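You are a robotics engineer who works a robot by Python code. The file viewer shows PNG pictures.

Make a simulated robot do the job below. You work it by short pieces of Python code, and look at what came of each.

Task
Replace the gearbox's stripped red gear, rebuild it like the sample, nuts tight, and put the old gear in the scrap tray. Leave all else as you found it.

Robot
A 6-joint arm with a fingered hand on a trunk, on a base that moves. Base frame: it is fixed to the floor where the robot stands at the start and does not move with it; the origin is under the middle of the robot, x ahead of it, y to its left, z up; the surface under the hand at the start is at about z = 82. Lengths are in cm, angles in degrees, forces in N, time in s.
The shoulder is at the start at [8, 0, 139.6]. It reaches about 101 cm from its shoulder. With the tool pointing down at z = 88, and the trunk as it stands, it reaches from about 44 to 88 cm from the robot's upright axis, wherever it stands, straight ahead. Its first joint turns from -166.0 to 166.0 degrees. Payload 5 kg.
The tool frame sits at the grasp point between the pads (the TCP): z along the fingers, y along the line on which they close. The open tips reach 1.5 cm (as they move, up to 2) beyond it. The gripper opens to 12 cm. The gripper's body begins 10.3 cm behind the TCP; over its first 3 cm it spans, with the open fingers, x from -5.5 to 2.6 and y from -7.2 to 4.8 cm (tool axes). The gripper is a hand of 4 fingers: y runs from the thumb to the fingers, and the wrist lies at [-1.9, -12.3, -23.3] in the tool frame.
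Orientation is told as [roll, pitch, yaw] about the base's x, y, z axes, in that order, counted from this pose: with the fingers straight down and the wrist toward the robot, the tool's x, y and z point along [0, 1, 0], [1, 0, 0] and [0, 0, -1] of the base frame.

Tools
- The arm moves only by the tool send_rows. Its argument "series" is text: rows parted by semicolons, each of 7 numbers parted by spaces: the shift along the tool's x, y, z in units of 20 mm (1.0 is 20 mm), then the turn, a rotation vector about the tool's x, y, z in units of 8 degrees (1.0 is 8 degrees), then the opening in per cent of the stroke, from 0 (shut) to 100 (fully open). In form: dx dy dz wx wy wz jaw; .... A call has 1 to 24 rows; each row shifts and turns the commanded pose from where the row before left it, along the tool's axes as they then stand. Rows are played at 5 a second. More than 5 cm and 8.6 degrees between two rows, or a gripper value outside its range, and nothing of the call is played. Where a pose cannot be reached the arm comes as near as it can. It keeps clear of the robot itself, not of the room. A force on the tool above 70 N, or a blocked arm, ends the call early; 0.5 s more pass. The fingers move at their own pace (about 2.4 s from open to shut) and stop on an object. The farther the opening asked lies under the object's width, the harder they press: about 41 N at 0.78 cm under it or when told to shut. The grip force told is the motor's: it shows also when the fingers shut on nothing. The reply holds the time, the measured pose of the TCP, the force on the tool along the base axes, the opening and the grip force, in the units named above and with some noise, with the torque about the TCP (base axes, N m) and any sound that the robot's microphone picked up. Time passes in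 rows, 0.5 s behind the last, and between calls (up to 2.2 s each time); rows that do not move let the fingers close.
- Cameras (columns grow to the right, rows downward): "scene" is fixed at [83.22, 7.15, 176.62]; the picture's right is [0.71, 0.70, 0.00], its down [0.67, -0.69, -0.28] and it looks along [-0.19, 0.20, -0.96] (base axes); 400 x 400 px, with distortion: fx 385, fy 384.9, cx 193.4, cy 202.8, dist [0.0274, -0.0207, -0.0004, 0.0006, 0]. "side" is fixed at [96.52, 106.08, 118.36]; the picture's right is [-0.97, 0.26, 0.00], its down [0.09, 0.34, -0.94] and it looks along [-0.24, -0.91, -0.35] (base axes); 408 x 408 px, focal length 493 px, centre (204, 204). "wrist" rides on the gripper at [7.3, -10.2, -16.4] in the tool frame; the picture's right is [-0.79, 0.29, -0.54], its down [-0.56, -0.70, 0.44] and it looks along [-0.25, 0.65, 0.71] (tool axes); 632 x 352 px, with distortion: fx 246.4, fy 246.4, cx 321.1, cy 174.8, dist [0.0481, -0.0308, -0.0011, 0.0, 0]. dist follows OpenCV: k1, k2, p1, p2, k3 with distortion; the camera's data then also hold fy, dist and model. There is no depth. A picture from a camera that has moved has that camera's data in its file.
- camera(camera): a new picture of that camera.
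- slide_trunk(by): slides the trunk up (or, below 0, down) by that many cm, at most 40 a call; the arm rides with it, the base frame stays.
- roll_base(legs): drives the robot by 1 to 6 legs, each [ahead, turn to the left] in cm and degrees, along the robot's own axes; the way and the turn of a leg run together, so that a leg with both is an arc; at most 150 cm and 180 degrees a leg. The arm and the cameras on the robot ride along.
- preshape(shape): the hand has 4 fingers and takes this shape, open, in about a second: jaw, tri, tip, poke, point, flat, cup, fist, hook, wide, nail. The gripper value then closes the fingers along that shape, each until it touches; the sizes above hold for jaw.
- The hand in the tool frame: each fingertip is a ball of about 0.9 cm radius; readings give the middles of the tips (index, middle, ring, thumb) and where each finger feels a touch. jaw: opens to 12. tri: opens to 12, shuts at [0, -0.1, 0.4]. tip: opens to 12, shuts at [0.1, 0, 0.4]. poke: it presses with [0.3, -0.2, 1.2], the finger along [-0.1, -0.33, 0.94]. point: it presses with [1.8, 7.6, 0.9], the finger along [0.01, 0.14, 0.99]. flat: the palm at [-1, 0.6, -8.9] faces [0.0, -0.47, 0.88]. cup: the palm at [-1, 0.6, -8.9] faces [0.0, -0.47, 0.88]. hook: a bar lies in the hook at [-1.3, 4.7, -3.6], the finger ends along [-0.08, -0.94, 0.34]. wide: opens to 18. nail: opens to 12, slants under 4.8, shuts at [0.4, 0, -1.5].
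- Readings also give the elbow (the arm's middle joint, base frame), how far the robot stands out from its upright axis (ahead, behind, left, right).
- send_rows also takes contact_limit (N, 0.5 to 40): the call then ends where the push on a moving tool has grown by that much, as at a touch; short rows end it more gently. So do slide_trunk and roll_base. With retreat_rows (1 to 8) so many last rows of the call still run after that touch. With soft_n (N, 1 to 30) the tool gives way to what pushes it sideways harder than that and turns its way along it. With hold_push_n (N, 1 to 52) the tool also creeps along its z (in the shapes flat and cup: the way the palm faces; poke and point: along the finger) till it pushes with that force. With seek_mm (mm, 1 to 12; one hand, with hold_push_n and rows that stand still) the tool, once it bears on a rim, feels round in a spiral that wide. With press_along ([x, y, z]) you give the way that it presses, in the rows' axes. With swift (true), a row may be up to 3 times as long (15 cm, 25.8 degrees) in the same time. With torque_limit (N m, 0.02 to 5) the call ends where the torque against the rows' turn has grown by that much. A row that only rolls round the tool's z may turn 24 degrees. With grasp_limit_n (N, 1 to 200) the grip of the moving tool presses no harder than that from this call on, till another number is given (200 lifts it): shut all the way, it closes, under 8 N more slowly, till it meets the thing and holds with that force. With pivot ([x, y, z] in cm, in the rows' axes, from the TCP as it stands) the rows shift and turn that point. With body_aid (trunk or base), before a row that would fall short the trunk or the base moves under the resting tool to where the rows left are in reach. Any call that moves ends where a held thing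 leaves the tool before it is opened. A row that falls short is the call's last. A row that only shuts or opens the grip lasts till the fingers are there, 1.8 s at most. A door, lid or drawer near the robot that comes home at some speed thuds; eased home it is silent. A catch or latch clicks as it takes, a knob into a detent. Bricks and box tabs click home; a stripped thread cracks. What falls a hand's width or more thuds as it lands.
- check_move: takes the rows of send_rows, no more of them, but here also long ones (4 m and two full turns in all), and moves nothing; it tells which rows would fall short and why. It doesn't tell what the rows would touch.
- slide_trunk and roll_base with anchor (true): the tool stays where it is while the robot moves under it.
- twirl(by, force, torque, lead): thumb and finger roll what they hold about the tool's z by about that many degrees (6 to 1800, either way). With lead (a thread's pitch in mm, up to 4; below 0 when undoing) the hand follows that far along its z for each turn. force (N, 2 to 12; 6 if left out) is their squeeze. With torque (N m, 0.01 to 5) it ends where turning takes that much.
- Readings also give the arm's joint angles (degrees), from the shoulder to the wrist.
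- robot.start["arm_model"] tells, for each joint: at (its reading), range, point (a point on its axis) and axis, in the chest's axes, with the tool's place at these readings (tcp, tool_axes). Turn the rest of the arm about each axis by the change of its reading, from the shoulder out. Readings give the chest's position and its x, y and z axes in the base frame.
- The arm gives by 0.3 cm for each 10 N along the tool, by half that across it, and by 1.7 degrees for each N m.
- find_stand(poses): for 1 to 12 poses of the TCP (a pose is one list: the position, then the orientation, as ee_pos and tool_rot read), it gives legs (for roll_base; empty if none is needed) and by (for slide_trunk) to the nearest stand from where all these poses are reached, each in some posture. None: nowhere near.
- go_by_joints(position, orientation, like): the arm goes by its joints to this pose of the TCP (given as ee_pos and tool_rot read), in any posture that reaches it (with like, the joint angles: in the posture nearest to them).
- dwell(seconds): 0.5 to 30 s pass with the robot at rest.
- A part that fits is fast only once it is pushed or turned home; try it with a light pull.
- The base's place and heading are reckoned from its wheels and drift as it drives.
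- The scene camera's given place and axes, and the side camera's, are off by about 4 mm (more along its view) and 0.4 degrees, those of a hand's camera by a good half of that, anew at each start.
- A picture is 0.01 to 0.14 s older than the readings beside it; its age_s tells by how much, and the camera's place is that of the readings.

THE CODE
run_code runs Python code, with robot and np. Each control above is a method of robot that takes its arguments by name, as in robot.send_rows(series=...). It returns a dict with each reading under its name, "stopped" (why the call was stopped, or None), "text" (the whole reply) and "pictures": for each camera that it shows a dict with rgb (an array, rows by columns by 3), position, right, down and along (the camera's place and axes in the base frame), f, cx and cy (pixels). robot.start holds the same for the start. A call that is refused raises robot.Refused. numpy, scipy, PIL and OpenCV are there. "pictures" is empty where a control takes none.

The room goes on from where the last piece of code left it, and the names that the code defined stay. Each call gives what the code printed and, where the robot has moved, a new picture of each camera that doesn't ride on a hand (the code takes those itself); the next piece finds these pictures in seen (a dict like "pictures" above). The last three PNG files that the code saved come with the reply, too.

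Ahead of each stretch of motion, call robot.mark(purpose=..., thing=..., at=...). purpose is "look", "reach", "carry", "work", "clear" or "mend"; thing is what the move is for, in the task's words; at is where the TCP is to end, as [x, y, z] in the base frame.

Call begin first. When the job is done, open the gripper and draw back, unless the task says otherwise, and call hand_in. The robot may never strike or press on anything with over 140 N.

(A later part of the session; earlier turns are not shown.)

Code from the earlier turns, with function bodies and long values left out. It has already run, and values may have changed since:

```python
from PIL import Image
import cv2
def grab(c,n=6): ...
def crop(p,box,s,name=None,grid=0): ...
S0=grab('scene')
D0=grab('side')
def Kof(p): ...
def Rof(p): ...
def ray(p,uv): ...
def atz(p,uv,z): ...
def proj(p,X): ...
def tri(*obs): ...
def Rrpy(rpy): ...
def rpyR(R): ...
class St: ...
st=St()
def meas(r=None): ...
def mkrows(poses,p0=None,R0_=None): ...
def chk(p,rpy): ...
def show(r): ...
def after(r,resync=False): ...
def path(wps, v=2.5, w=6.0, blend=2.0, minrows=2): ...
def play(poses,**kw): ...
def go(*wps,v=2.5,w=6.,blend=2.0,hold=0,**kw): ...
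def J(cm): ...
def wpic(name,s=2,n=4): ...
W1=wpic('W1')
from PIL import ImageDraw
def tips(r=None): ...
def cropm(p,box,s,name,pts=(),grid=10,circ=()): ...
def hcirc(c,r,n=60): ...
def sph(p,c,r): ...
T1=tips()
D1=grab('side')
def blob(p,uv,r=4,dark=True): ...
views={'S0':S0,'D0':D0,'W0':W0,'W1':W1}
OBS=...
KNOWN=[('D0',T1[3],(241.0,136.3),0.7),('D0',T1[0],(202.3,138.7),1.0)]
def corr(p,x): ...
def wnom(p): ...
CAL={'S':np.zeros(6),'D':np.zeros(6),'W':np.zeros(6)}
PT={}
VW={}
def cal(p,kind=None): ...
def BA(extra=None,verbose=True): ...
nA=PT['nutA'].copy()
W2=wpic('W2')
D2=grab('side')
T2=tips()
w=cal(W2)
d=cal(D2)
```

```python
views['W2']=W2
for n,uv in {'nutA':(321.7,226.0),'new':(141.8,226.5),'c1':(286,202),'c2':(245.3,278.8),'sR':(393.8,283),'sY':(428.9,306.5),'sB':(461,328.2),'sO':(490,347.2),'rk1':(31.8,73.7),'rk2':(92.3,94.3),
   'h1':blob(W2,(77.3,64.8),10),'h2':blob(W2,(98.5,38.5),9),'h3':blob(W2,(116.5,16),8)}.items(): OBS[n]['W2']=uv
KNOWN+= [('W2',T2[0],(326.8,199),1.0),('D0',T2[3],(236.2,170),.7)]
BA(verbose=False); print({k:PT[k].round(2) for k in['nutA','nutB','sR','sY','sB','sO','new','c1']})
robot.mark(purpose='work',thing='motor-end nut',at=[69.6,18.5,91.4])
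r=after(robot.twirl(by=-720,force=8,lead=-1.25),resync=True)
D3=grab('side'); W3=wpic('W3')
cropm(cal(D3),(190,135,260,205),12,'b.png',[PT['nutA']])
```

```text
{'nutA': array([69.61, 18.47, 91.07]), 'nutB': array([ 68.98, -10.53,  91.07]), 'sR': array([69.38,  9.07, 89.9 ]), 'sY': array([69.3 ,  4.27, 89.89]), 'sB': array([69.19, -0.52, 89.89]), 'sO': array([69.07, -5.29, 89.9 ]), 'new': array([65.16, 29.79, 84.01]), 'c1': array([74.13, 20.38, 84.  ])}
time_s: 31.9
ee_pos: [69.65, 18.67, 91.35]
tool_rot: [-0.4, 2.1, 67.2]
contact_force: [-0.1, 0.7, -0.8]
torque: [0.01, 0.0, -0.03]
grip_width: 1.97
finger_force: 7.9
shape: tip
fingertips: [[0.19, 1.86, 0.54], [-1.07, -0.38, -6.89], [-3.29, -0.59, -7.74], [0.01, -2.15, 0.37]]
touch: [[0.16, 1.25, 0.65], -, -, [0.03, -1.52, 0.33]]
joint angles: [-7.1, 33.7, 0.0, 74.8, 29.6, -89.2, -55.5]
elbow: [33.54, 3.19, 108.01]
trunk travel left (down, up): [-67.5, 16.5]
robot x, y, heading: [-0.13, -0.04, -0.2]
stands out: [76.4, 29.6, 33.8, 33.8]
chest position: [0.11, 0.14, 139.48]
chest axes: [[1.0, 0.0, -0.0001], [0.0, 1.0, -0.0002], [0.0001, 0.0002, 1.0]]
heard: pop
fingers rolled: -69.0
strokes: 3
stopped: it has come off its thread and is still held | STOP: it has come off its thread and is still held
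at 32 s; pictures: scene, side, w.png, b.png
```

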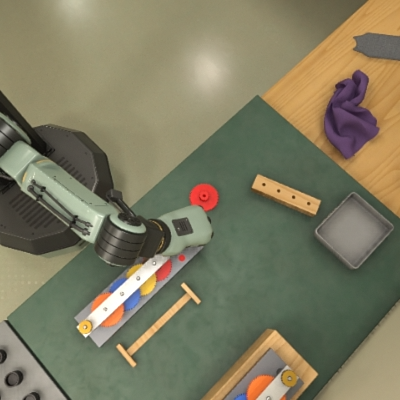

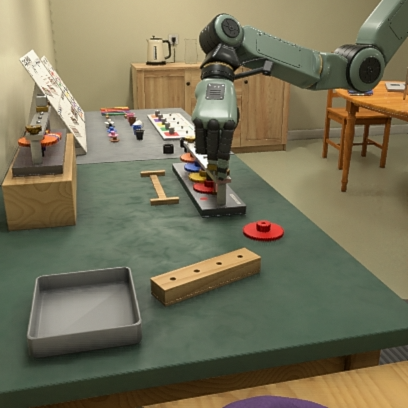

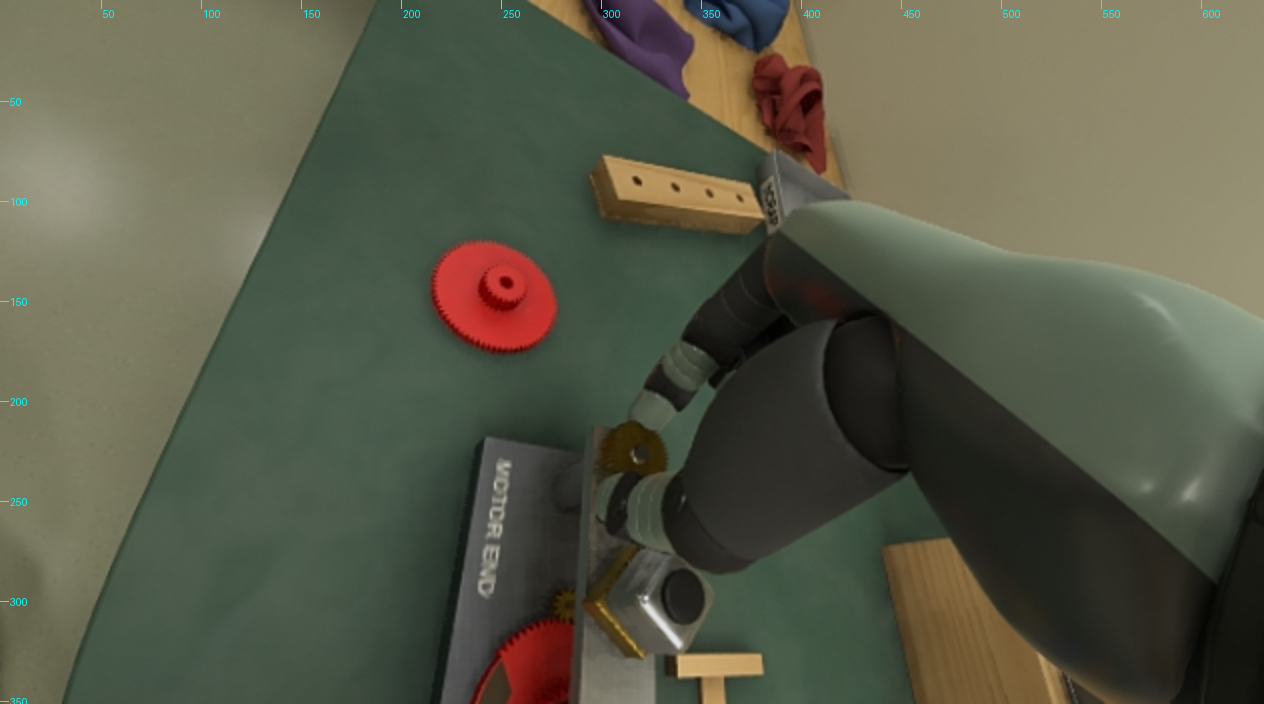

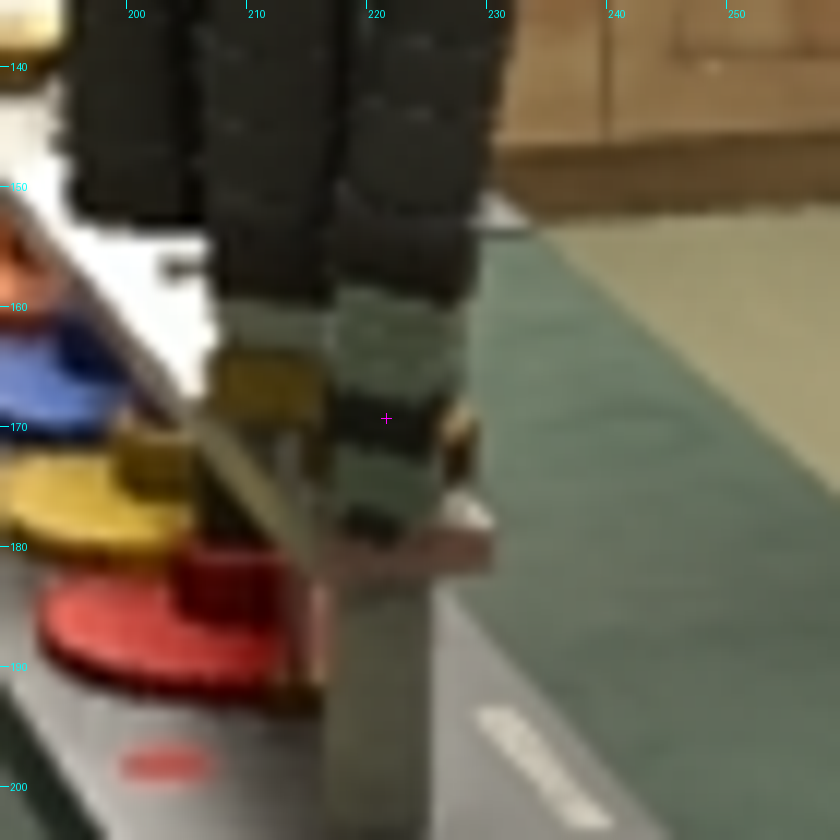

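```python
print(r['text'])
T3=tips(); w=cal(W3)
cropm(w,(200,180,380,352),7,'a.png',[PT['nutA'],PT['motor'],PT['motor']-[0,0,3.6],PT['motor']-[0,0,8.5]],circ=[hcirc(PT['nutA']-[0,0,.1],1.4)])
S3=grab('scene')
a=crop(S0,(110,210,210,310),7,None,10); b=crop(S3,(110,210,210,310),7,None,10)
def hcat(ims,name):
    im=Image.new('RGB',(sum(i.width for i in ims),max(i.height for i in ims))); x=0
    for i in ims: im.paste(i,(x,0)); x+=i.width
    im.save(name)
hcat([a,b],'b.png')
hcat([crop(D2,(175,135,250,220),9,None,10),crop(D3,(175,135,250,220),9,None,10)],'c.png')
```

```text
time_s: 31.9
ee_pos: [69.65, 18.67, 91.35]
tool_rot: [-0.4, 2.1, 67.2]
contact_force: [-0.1, 0.7, -0.8]
torque: [0.01, 0.0, -0.03]
grip_width: 1.97
finger_force: 7.9
shape: tip
fingertips: [[0.19, 1.86, 0.54], [-1.07, -0.38, -6.89], [-3.29, -0.59, -7.74], [0.01, -2.15, 0.37]]
touch: [[0.16, 1.25, 0.65], -, -, [0.03, -1.52, 0.33]]
joint angles: [-7.1, 33.7, 0.0, 74.8, 29.6, -89.2, -55.5]
elbow: [33.54, 3.19, 108.01]
trunk travel left (down, up): [-67.5, 16.5]
robot x, y, heading: [-0.13, -0.04, -0.2]
stands out: [76.4, 29.6, 33.8, 33.8]
chest position: [0.11, 0.14, 139.48]
chest axes: [[1.0, 0.0, -0.0001], [0.0, 1.0, -0.0002], [0.0001, 0.0002, 1.0]]
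heard: pop
fingers rolled: -69.0
strokes: 3
stopped: it has come off its thread and is still held
at 32 s; pictures: a.png, b.png, c.png
```

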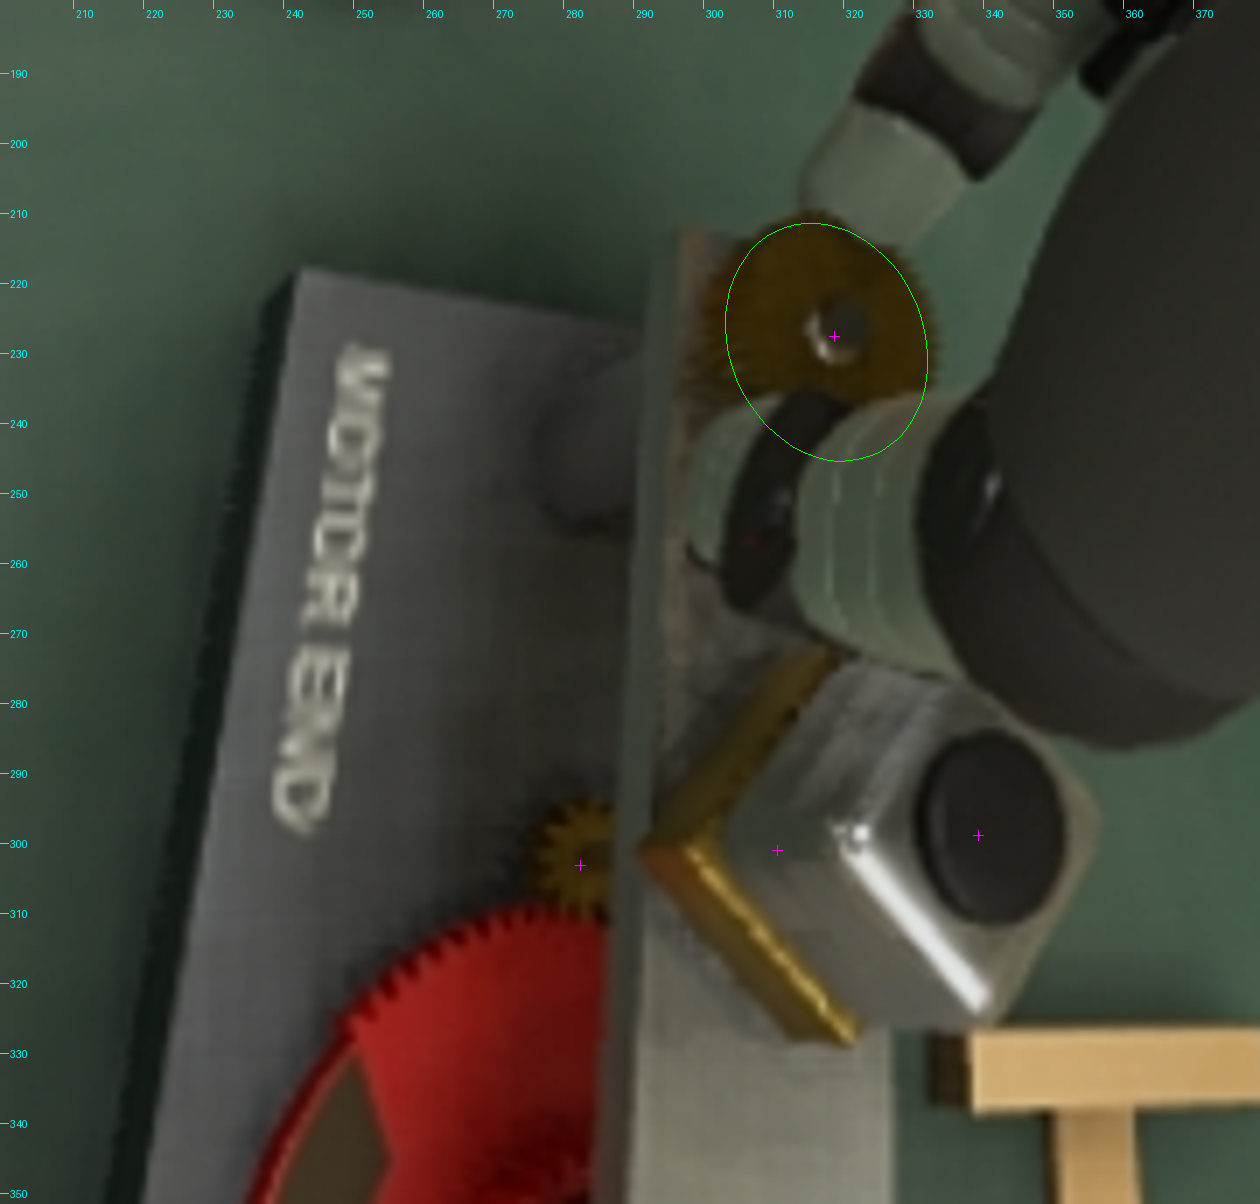

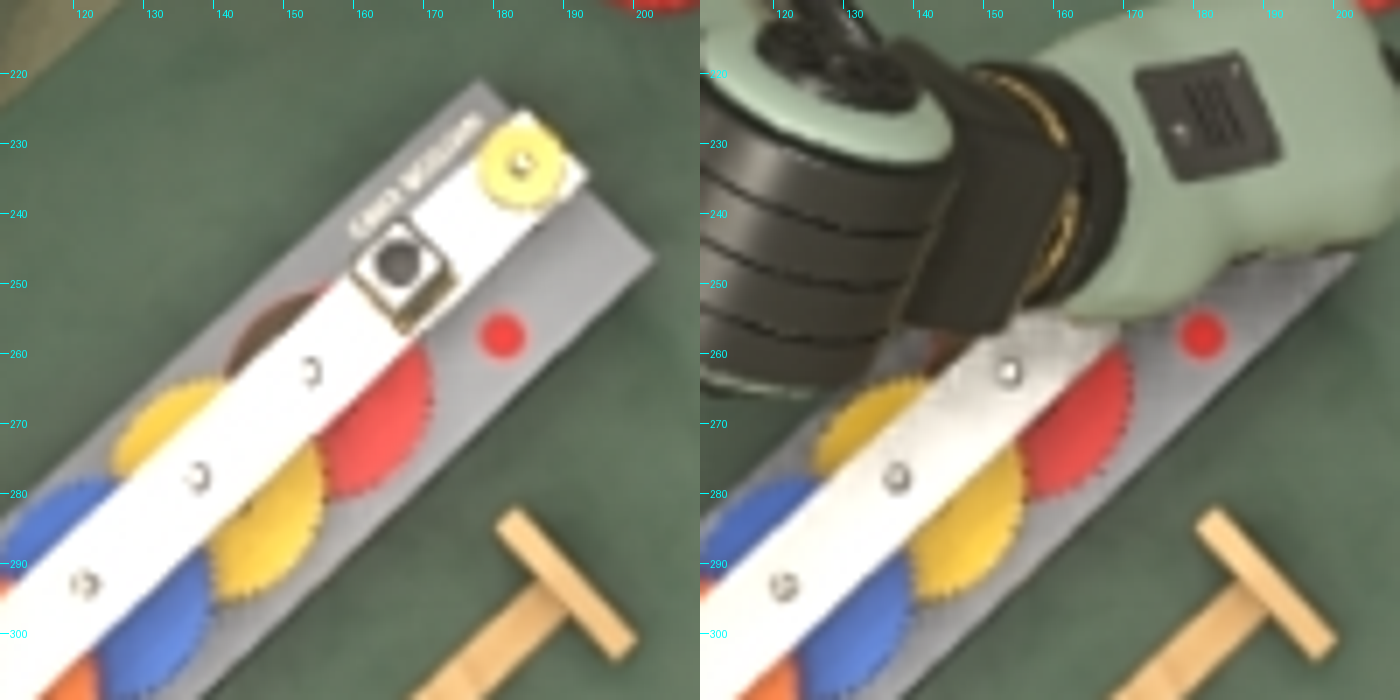

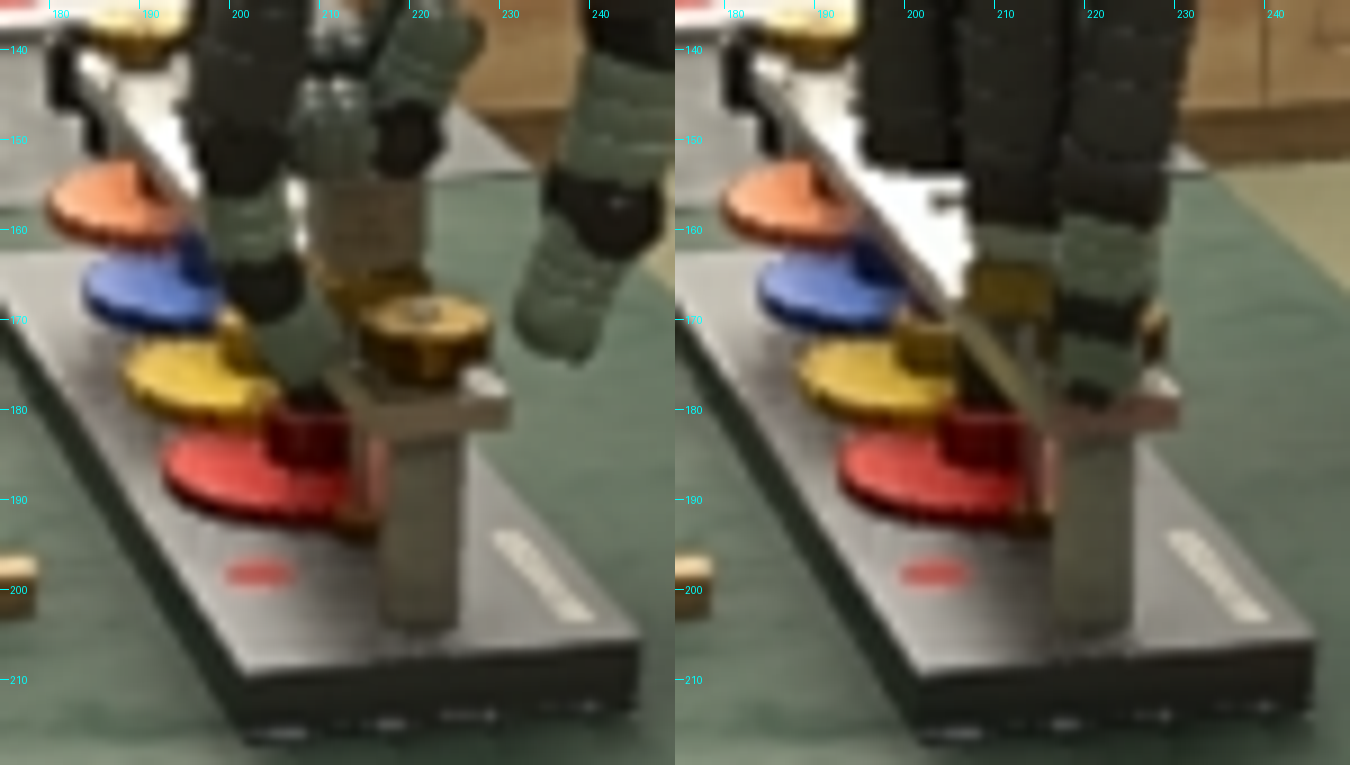

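```python
crop(W3,(205,60,400,185),7,'a.png',10)
views['W3']=W3
for n,uv in {'c2':(242.7,217.8),'new':(252.6,141),'h1':blob(W3,(318.3,90),5),'h2':blob(W3,(337.5,93.3),5),'h3':blob(W3,(354.5,96),4),'h4':blob(W3,(369.5,98.7),4),'nutA':(319.8,226.3)}.items(): OBS[n]['W3']=uv
BA()
w2,w3=VW['W2'],VW['W3']; c=PT['sR']
for w,uvs in [(w2,[(336,303.5),(345,303.5)]),(w3,[(250.5,329),(255.5,345.5)])]:
    for uv in uvs:
        for z in (84.7,85.0):
            X=atz(w,uv,z); print(z,X.round(2),'ang %.1f r %.2f'%(np.degrees(np.arctan2(X[1]-c[1],X[0]-c[0])),np.hypot(*(X-c)[:2])))
for z in (90.6,90.8,91): print('brass',[atz(w3,uv,z).round(2) for uv in[(297,301),(322,327),(319,272.5)]])
for z in (93.5,93.8): print('top',atz(w3,(341.8,297.5),z).round(2))
print('pinion',atz(w3,(283.5,302),85).round(2),atz(w3,(275,302),85).round(2))
def topview(p,z,x0,x1,y0,y1,s=40):
    ys=np.arange(y1,y0,-1/s); xs=np.arange(x1,x0,-1/s); X,Y=np.meshgrid(xs,ys,indexing='ij')
    uv=proj(p,np.c_[X.ravel(),Y.ravel(),np.full(X.size,z)]).reshape(X.shape+(2,)).astype(np.float32)
    im=Image.fromarray(cv2.remap(p['rgb'],uv[...,0],uv[...,1],cv2.INTER_CUBIC)); d=ImageDraw.Draw(im)
    for x in range(int(np.ceil(x0)),int(x1)+1): d.line([0,(x1-x)*s,6,(x1-x)*s],fill='cyan'); d.text((8,(x1-x)*s-5),str(x),fill='cyan')
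    for y in range(int(np.ceil(y0)),int(y1)+1): d.line([(y1-y)*s,0,(y1-y)*s,6],fill='cyan'); d.text(((y1-y)*s+2,6),str(y),fill='cyan')
    return im
hcat([topview(w2,84.9,64,74,5,17,55),topview(w3,84.9,64,74,5,17,55)],'b.png')
```

```text
cost 27.3 144 {'S': array([ 0.09, -0.01, -0.25, -0.21, -0.19,  0.3 ]), 'D': array([ 0.05, -0.33, -0.34,  0.23, -0.08, -0.04]), 'W': array([-0.33,  0.21,  0.13,  0.03, -0.1 ,  0.19])}
nutA [69.59 18.53 91.12] [0.05 0.06 0.09] maxres 0.5
nutB [ 68.95 -10.43  91.11] [0.1  0.14 0.09] maxres 0.3
new [65.13 29.83 84.06] [0.06 0.07 0.1 ] maxres 0.2
c1 [74.09 20.43 84.04] [0.06 0.07 0.1 ] maxres 0.6
c2 [65.2  20.61 84.03] [0.06 0.06 0.1 ] maxres 0.8
c3 [ 73.32 -12.51  84.04] [0.11 0.16 0.1 ] maxres 0.3
sY [69.27  4.34 89.92] [0.07 0.09 0.09] maxres 0.3
sB [69.16 -0.44 89.93] [0.08 0.11 0.09] maxres 0.2
sO [69.04 -5.2  89.93] [0.09 0.12 0.09] maxres 0.2
sR [69.35  9.13 89.93] [0.07 0.08 0.09] maxres 0.2
motor [69.51 13.28 93.53] [0.07 0.09 0.1 ] maxres 0.1
rk1 [70.84 43.45 84.65] [0.08 0.09 0.1 ] maxres 0.4
rk2 [72.21 39.68 84.67] [0.07 0.09 0.1 ] maxres 0.5
rk3 [88.23 45.58 84.66] [0.1  0.11 0.1 ] maxres 0.4
rk4 [86.82 49.35 84.66] [0.11 0.12 0.1 ] maxres 0.1
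h1 [73.87 42.41 84.65] [0.08 0.09 0.1 ] maxres 0.2
h2 [77.62 43.8  84.65] [0.09 0.1  0.1 ] maxres 0.2
h3 [81.39 45.18 84.65] [0.09 0.1  0.1 ] maxres 0.1
h4 [85.14 46.57 84.66] [0.1  0.11 0.1 ] maxres 0.2
84.7 [66.94 11.35 84.7 ] ang 137.4 r 3.28
85.0 [66.84 11.54 85.  ] ang 136.2 r 3.48
84.7 [67.37 10.3  84.7 ] ang 149.4 r 2.30
85.0 [67.27 10.51 85.  ] ang 146.5 r 2.50
84.7 [66.91 11.37 84.7 ] ang 137.4 r 3.31
85.0 [66.81 11.39 85.  ] ang 138.4 r 3.40
84.7 [67.46 10.24 84.7 ] ang 149.7 r 2.19
85.0 [67.35 10.27 85.  ] ang 150.4 r 2.30
brass [array([67.98, 13.16, 90.6 ]), array([70.  , 11.56, 90.6 ]), array([69.81, 15.08, 90.6 ])]
brass [array([67.87, 13.16, 90.8 ]), array([69.87, 11.57, 90.8 ]), array([69.68, 15.06, 90.8 ])]
brass [array([67.76, 13.15, 91.  ]), array([69.74, 11.58, 91.  ]), array([69.56, 15.03, 91.  ])]
top [69.68 13.26 93.5 ]
top [69.46 13.25 93.8 ]
pinion [69.57 13.27 85.  ] [68.76 13.27 85.  ]
at 32 s; pictures: a.png, b.png
```

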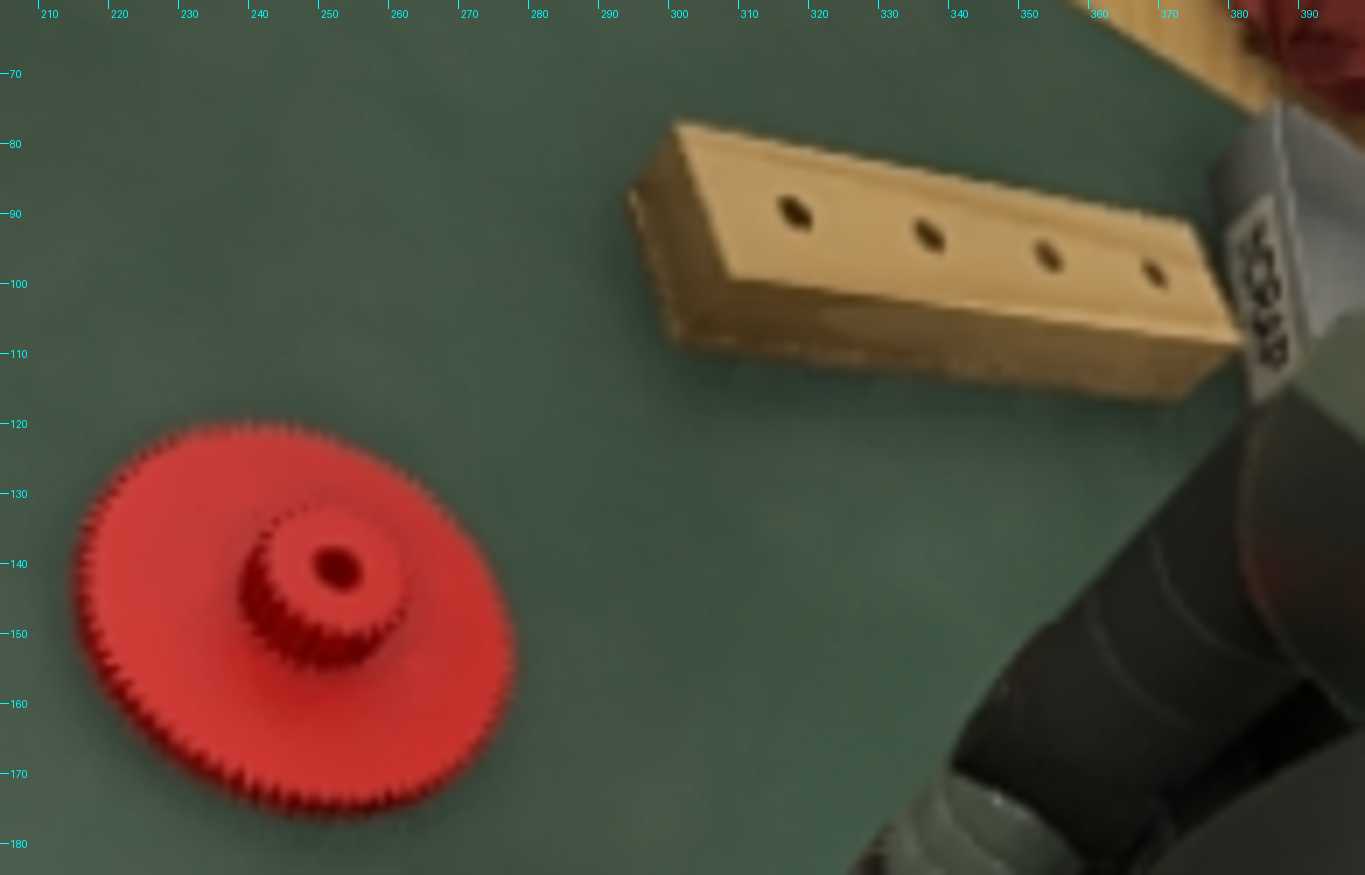

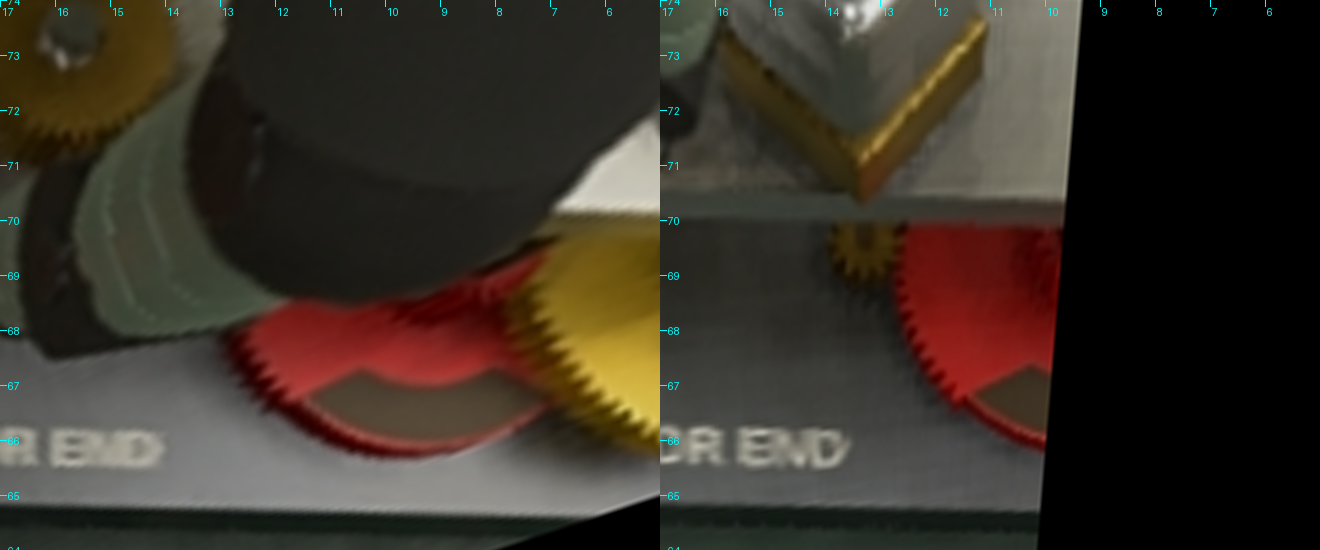

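```python
st.p,st.R=meas(); st.jaw=0
robot.mark(purpose='work',thing='motor-end nut',at=[69.65,18.6,91.9])
p0=st.p.copy()
r=play([(p0+[0,0,.15*k],st.R,0) for k in range(1,5)],contact_limit=3,grasp_limit_n=8)
W4=wpic('W4'); w=cal(W4); D4=grab('side')
cropm(w,(260,180,380,340),7,'a.png',[PT['nutA'],PT['motor']],circ=[hcirc(PT['nutA']-[0,0,.1],1.4)])
hcat([crop(D3,(195,145,240,205),12,None,10),crop(D4,(195,145,240,205),12,None,10)],'c.png')
```

```text
time_s: 33.1
ee_pos: [69.68, 18.68, 91.4]
tool_rot: [-0.3, 2.1, 67.2]
contact_force: [0.0, 0.6, -0.2]
torque: [0.01, 0.05, -0.02]
grip_width: 1.93
finger_force: 7.7
shape: tip
fingertips: [[0.19, 1.86, 0.54], [-1.07, -0.38, -6.89], [-3.29, -0.59, -7.74], [-0.07, -2.34, 0.38]]
touch: [[0.15, 1.11, 0.6], -, -, [0.07, -1.48, 0.37]]
joint angles: [-7.1, 33.8, 0.0, 74.8, 29.6, -89.3, -55.4]
elbow: [33.76, 3.26, 107.9]
joints allow a turn about the tool's z of: [170.0, -50.0]
trunk travel left (down, up): [-67.5, 16.5]
robot x, y, heading: [-0.13, -0.04, -0.2]
stands out: [76.5, 29.6, 33.8, 33.8]
chest position: [0.13, 0.14, 139.48]
chest axes: [[1.0, -0.0001, -0.0003], [0.0001, 1.0, -0.0001], [0.0003, 0.0001, 1.0]]
stopped in row 3: the force on the tool changed by as much as was asked; the commanded pose now lies on the row's line, as far along as the tool got | STOP: stopped in row 3: the force on the tool changed by as much as was asked; the commanded pose now lies on the row's line, as far along as the tool got
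at 33 s; pictures: scene, side, w.png, a.png, c.png
```

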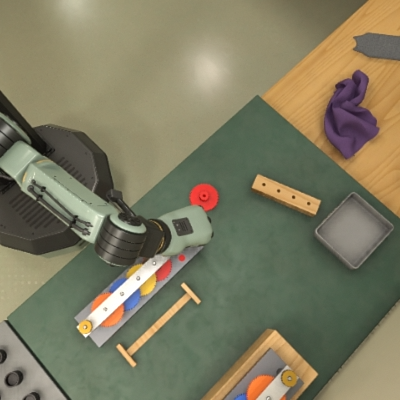

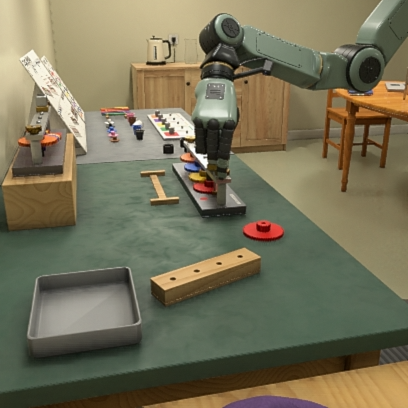

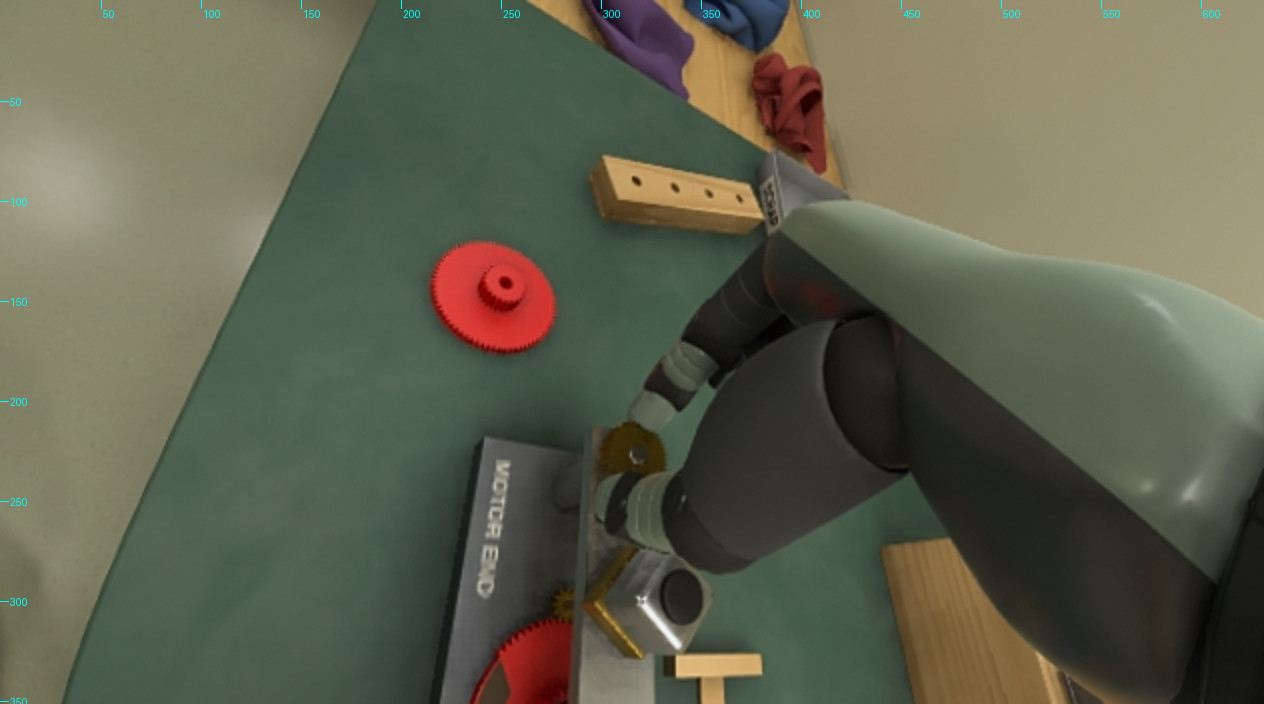

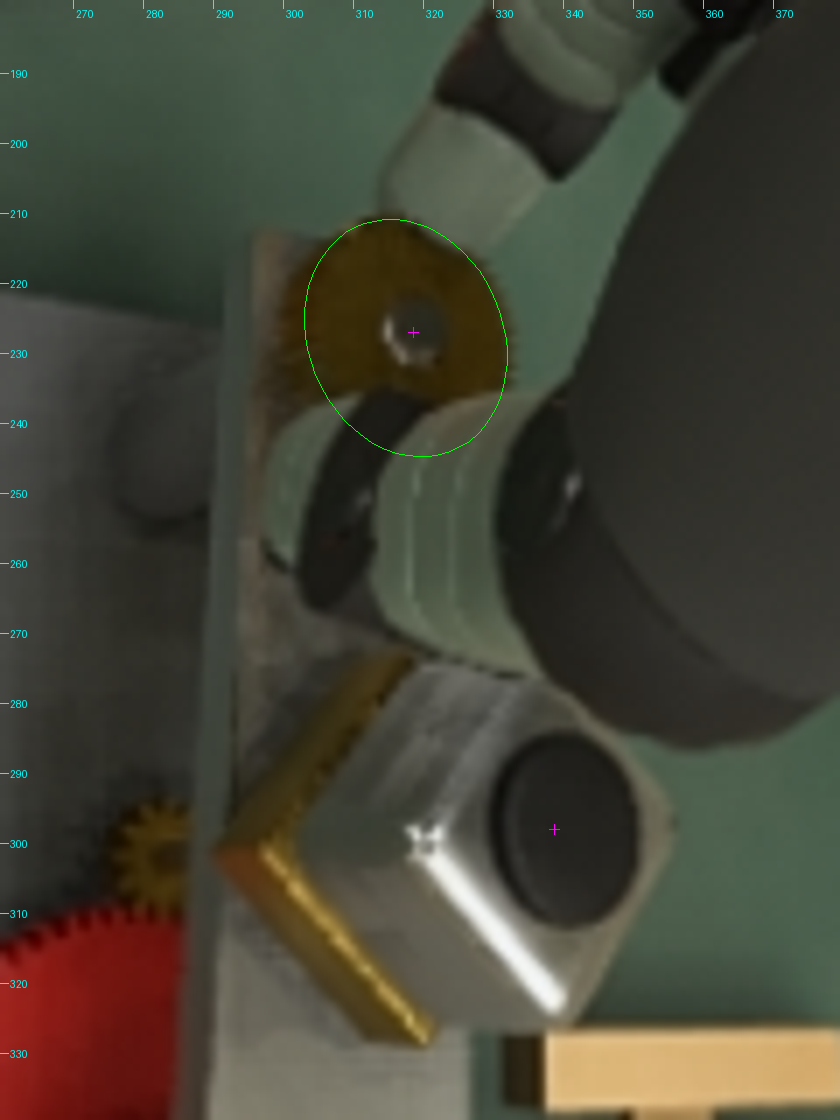

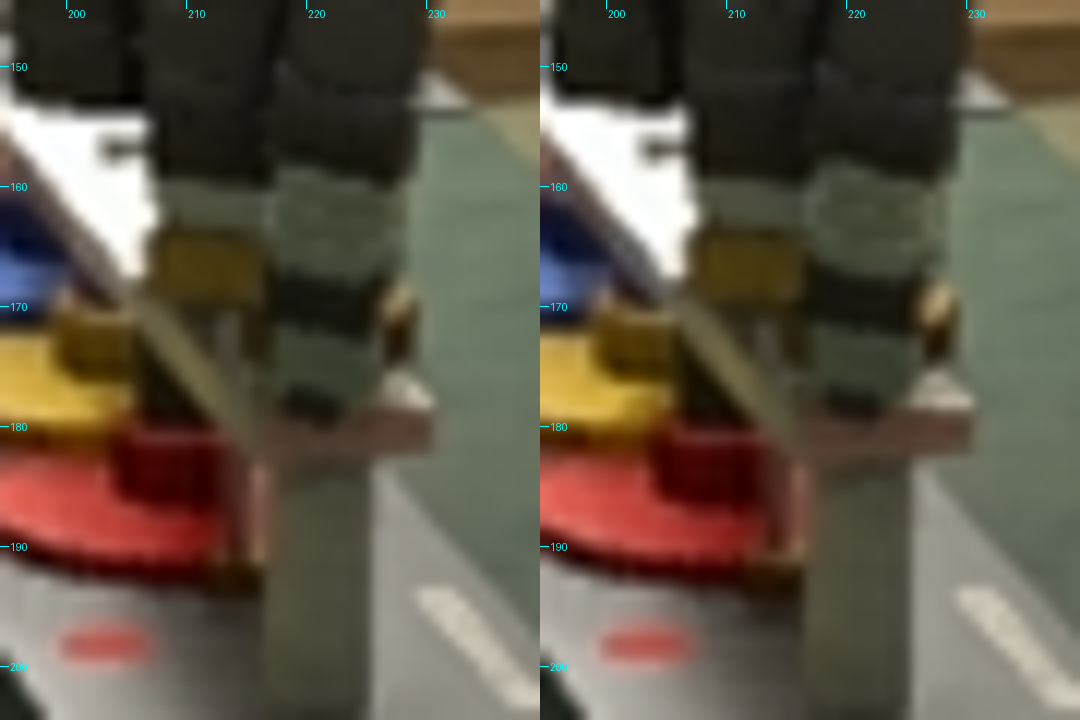

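```python
st.verbose=False
st.p,st.R=meas(); p0=st.p.copy()
M=np.array([69.52,13.27,92.75])
robot.mark(purpose='clear',thing='motor-end nut',at=[69.7,18.7,95.6])
ps=[(p0+[-.02,.08,0],st.R,J(2.5))]*2
st.jaw=J(2.5)
play(ps)
robot.mark(purpose='reach',thing='motor',at=list(M))
go((p0+[0,.3,2.2],(0,0,62),J(2.5)),((69.7,18.3,96.2),(0,0,57),J(3.4)),((M[0],M[1],96.2),(0,0,48.5),J(3.6)),(M,(0,0,48.5),J(3.6)),v=1.8,blend=1.2)
W5=wpic('W5'); w=cal(W5); D5=grab('side'); T=tips()
cropm(w,(240,160,400,330),7,'a.png',[PT['motor'],T[0],T[3]])
cropm(cal(D5),(185,125,250,205),12,'c.png',[T[0],T[3]]+[(69.52,13.27,z) for z in(84,85,86,90,91,92,93)])
```

```text
time_s 34.2 | ee_pos [69.58, 18.73, 91.35] | tool_rot [-0.5, 2.1, 67.3] | contact_force [0.1, 0.8, 0.5] | torque [-0.01, 0.0, -0.05] | grip_width 2.34 | finger_force 0.1 | STOP: None
time_s 36.4 | ee_pos [69.42, 13.31, 92.56] | tool_rot [0.2, 0.1, 48.5] | contact_force [0.0, -0.3, -0.1] | torque [0.0, -0.02, 0.01] | grip_width 3.54 | finger_force 0.0 | STOP: None
at 36 s; pictures: scene, side, w.png, a.png, c.png
```

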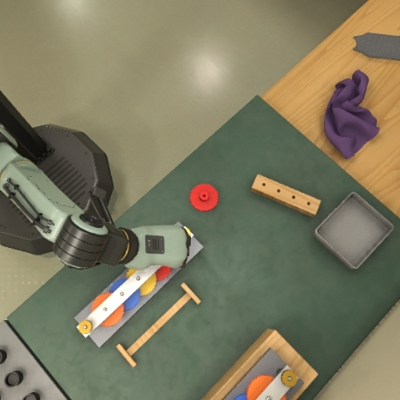

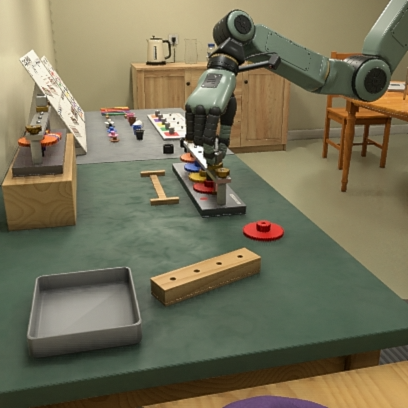

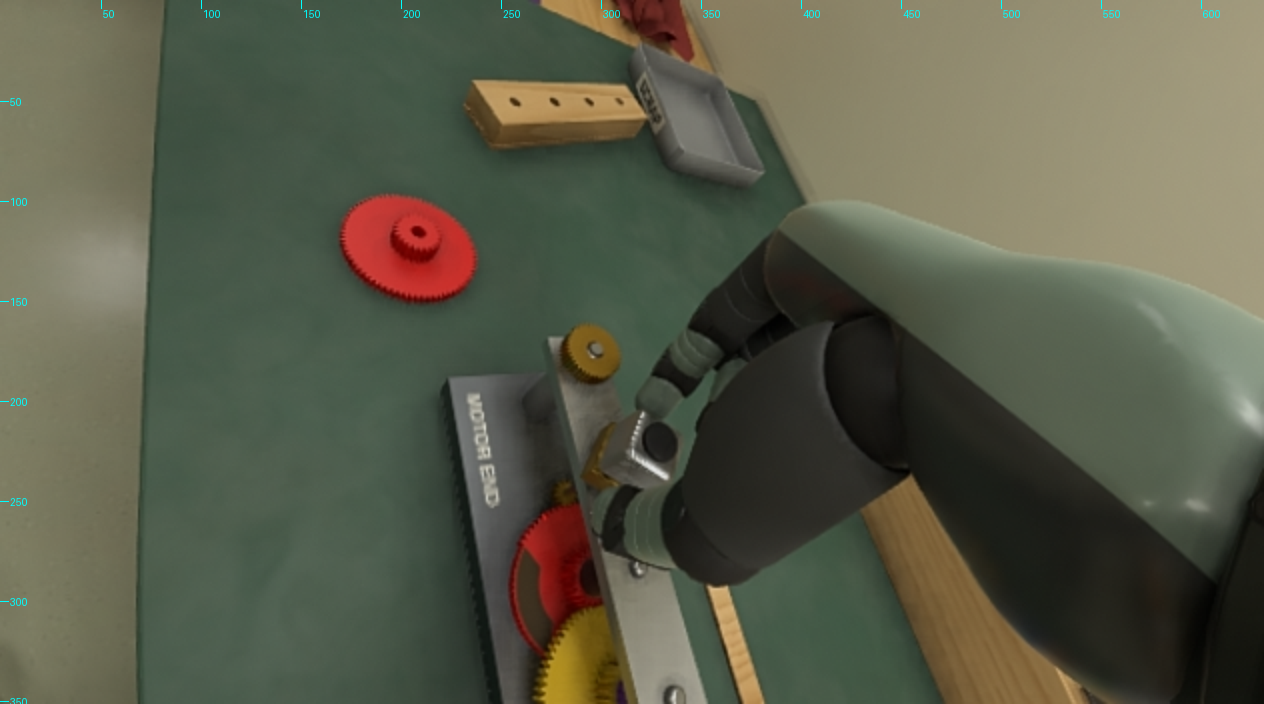

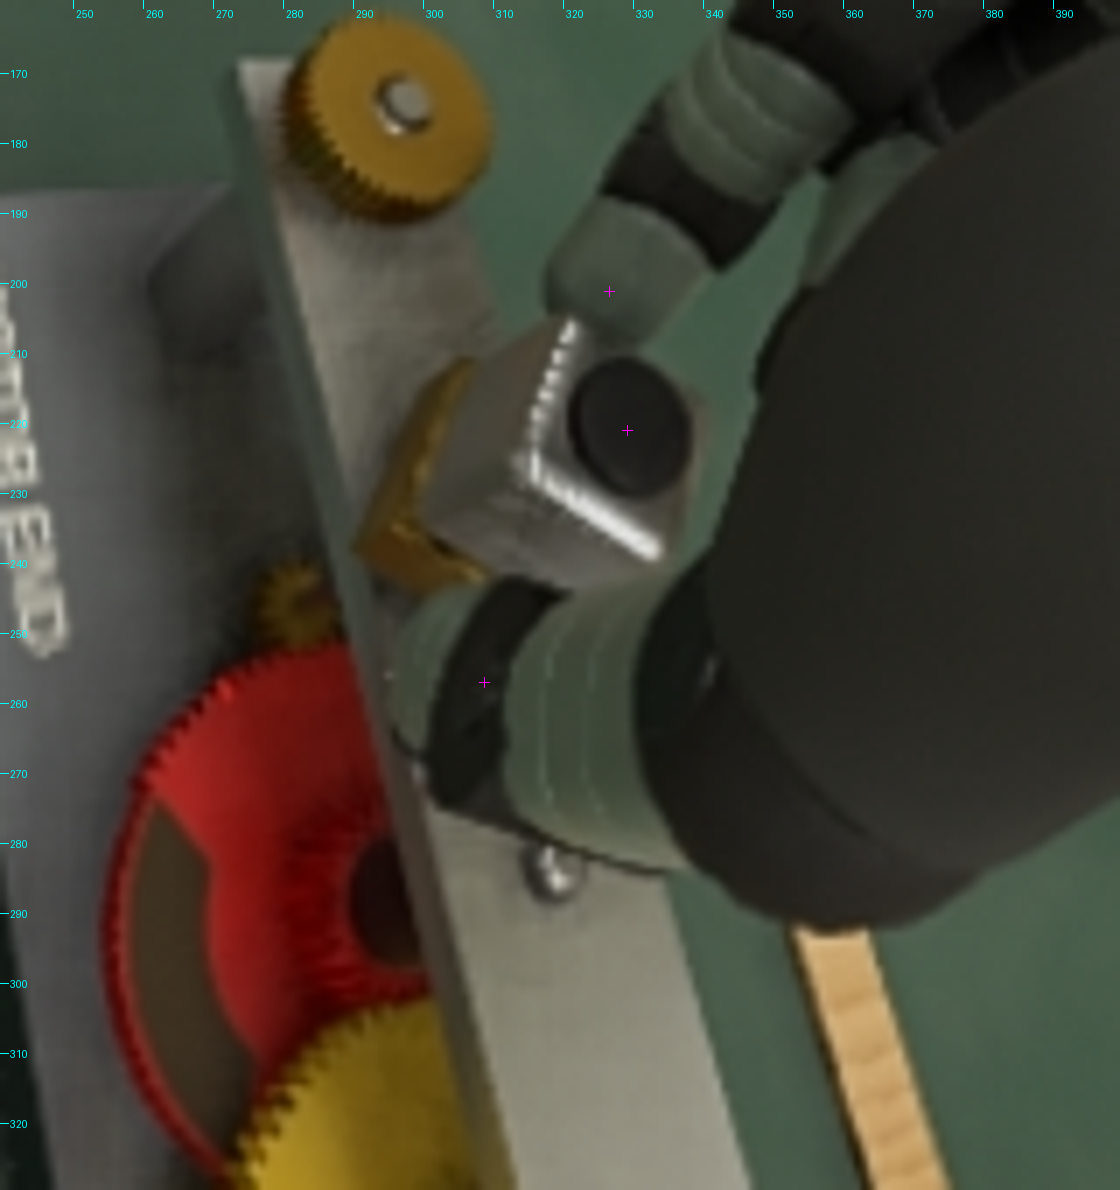

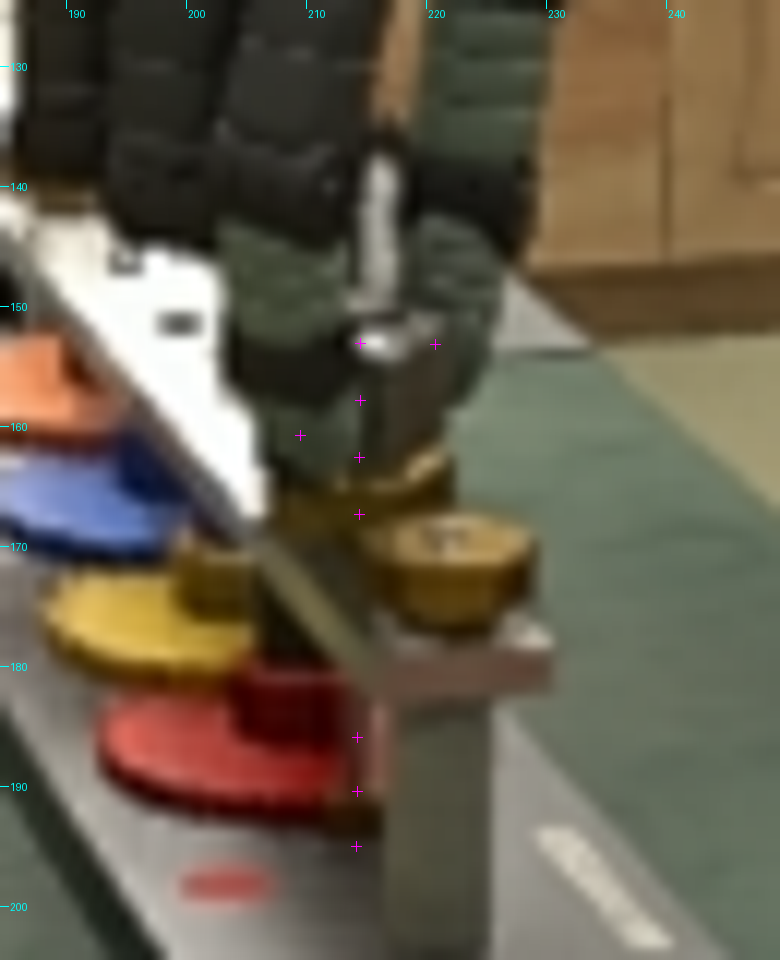

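```python
c=[atz(w,uv,93.3) for uv in[(316,227),(334,238.7),(321.5,205)]]
print([x.round(2) for x in c],[np.degrees(np.arctan2(*(c[i]-c[0])[[1,0]])).round(1) for i in(1,2)])
robot.mark(purpose='work',thing='motor',at=[69.5,13.3,94.2])
st.verbose=True
play([(st.p,st.R,0)]*2,grasp_limit_n=14)
p0=st.p.copy(); print(st.last['fingertips'])
r=play([(p0+[0,0,z],st.R,0) for z in(.2,.5,.9,1.3,1.6)],contact_limit=12)
W6=wpic('W6'); w=cal(W6); D6=grab('side')
cropm(w,(240,160,400,330),7,'a.png',[PT['motor']])
cropm(cal(D6),(185,125,250,205),12,'c.png',[(69.52,13.27,z) for z in(84,85,86,90,91,92,93)])
```

```text
[array([68.29, 13.08, 93.3 ]), array([69.61, 11.9 , 93.3 ]), array([69.47, 14.72, 93.3 ])] [np.float64(-41.9), np.float64(54.3)]
time_s: 38.1
ee_pos: [69.47, 13.33, 92.56]
tool_rot: [0.2, 0.0, 48.5]
contact_force: [-0.6, -0.3, 0.2]
mean force: [0.1, 0.19, 0.11]
torque: [-0.02, 0.02, 0.01]
grip_width: 2.13
finger_force: 14.1
shape: tip
fingertips: [[0.25, 1.75, 0.53], [-1.07, -0.36, -6.44], [-3.24, -0.84, -7.32], [-0.03, -2.03, 0.31]]
touch: [[0.19, 1.22, 0.5], -, -, [-0.09, -1.29, 0.34]]
joint angles: [-2.9, 27.6, 0.0, 86.9, 25.5, -87.1, -40.5]
elbow: [30.3, 1.18, 105.19]
joints allow a turn about the tool's z of: [140.0, -80.0]
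trunk travel left (down, up): [-67.5, 16.5]
robot x, y, heading: [-0.13, -0.04, -0.2]
stands out: [76.4, 29.6, 33.8, 33.8]
chest position: [0.1, 0.13, 139.48]
chest axes: [[1.0, 0.0, -0.0001], [0.0, 1.0, 0.0], [0.0001, 0.0, 1.0]] | STOP: None
[[0.25, 1.75, 0.53], [-1.07, -0.36, -6.44], [-3.24, -0.84, -7.32], [-0.03, -2.03, 0.31]]
time_s: 39.5
ee_pos: [69.43, 13.22, 94.24]
tool_rot: [0.2, 0.0, 48.5]
contact_force: [-0.5, -1.0, -0.9]
torque: [-0.01, 0.01, -0.03]
grip_width: 2.13
finger_force: 14.2
shape: tip
fingertips: [[0.25, 1.75, 0.53], [-1.12, -0.27, -6.93], [-3.38, -0.43, -7.86], [-0.03, -2.03, 0.31]]
touch: [[0.18, 1.26, 0.57], -, -, [-0.06, -1.29, 0.28]]
joint angles: [-2.9, 28.4, 0.0, 88.4, 25.5, -89.2, -39.5]
elbow: [31.07, 1.33, 105.51]
joints allow a turn about the tool's z of: [130.0, -80.0]
trunk travel left (down, up): [-67.5, 16.5]
robot x, y, heading: [-0.13, -0.04, -0.2]
stands out: [76.4, 29.6, 33.8, 33.8]
chest position: [0.11, 0.13, 139.48]
chest axes: [[1.0, 0.0, -0.0001], [0.0, 1.0, 0.0], [0.0001, 0.0, 1.0]] | STOP: None
at 40 s; pictures: scene, side, w.png, a.png, c.png
```

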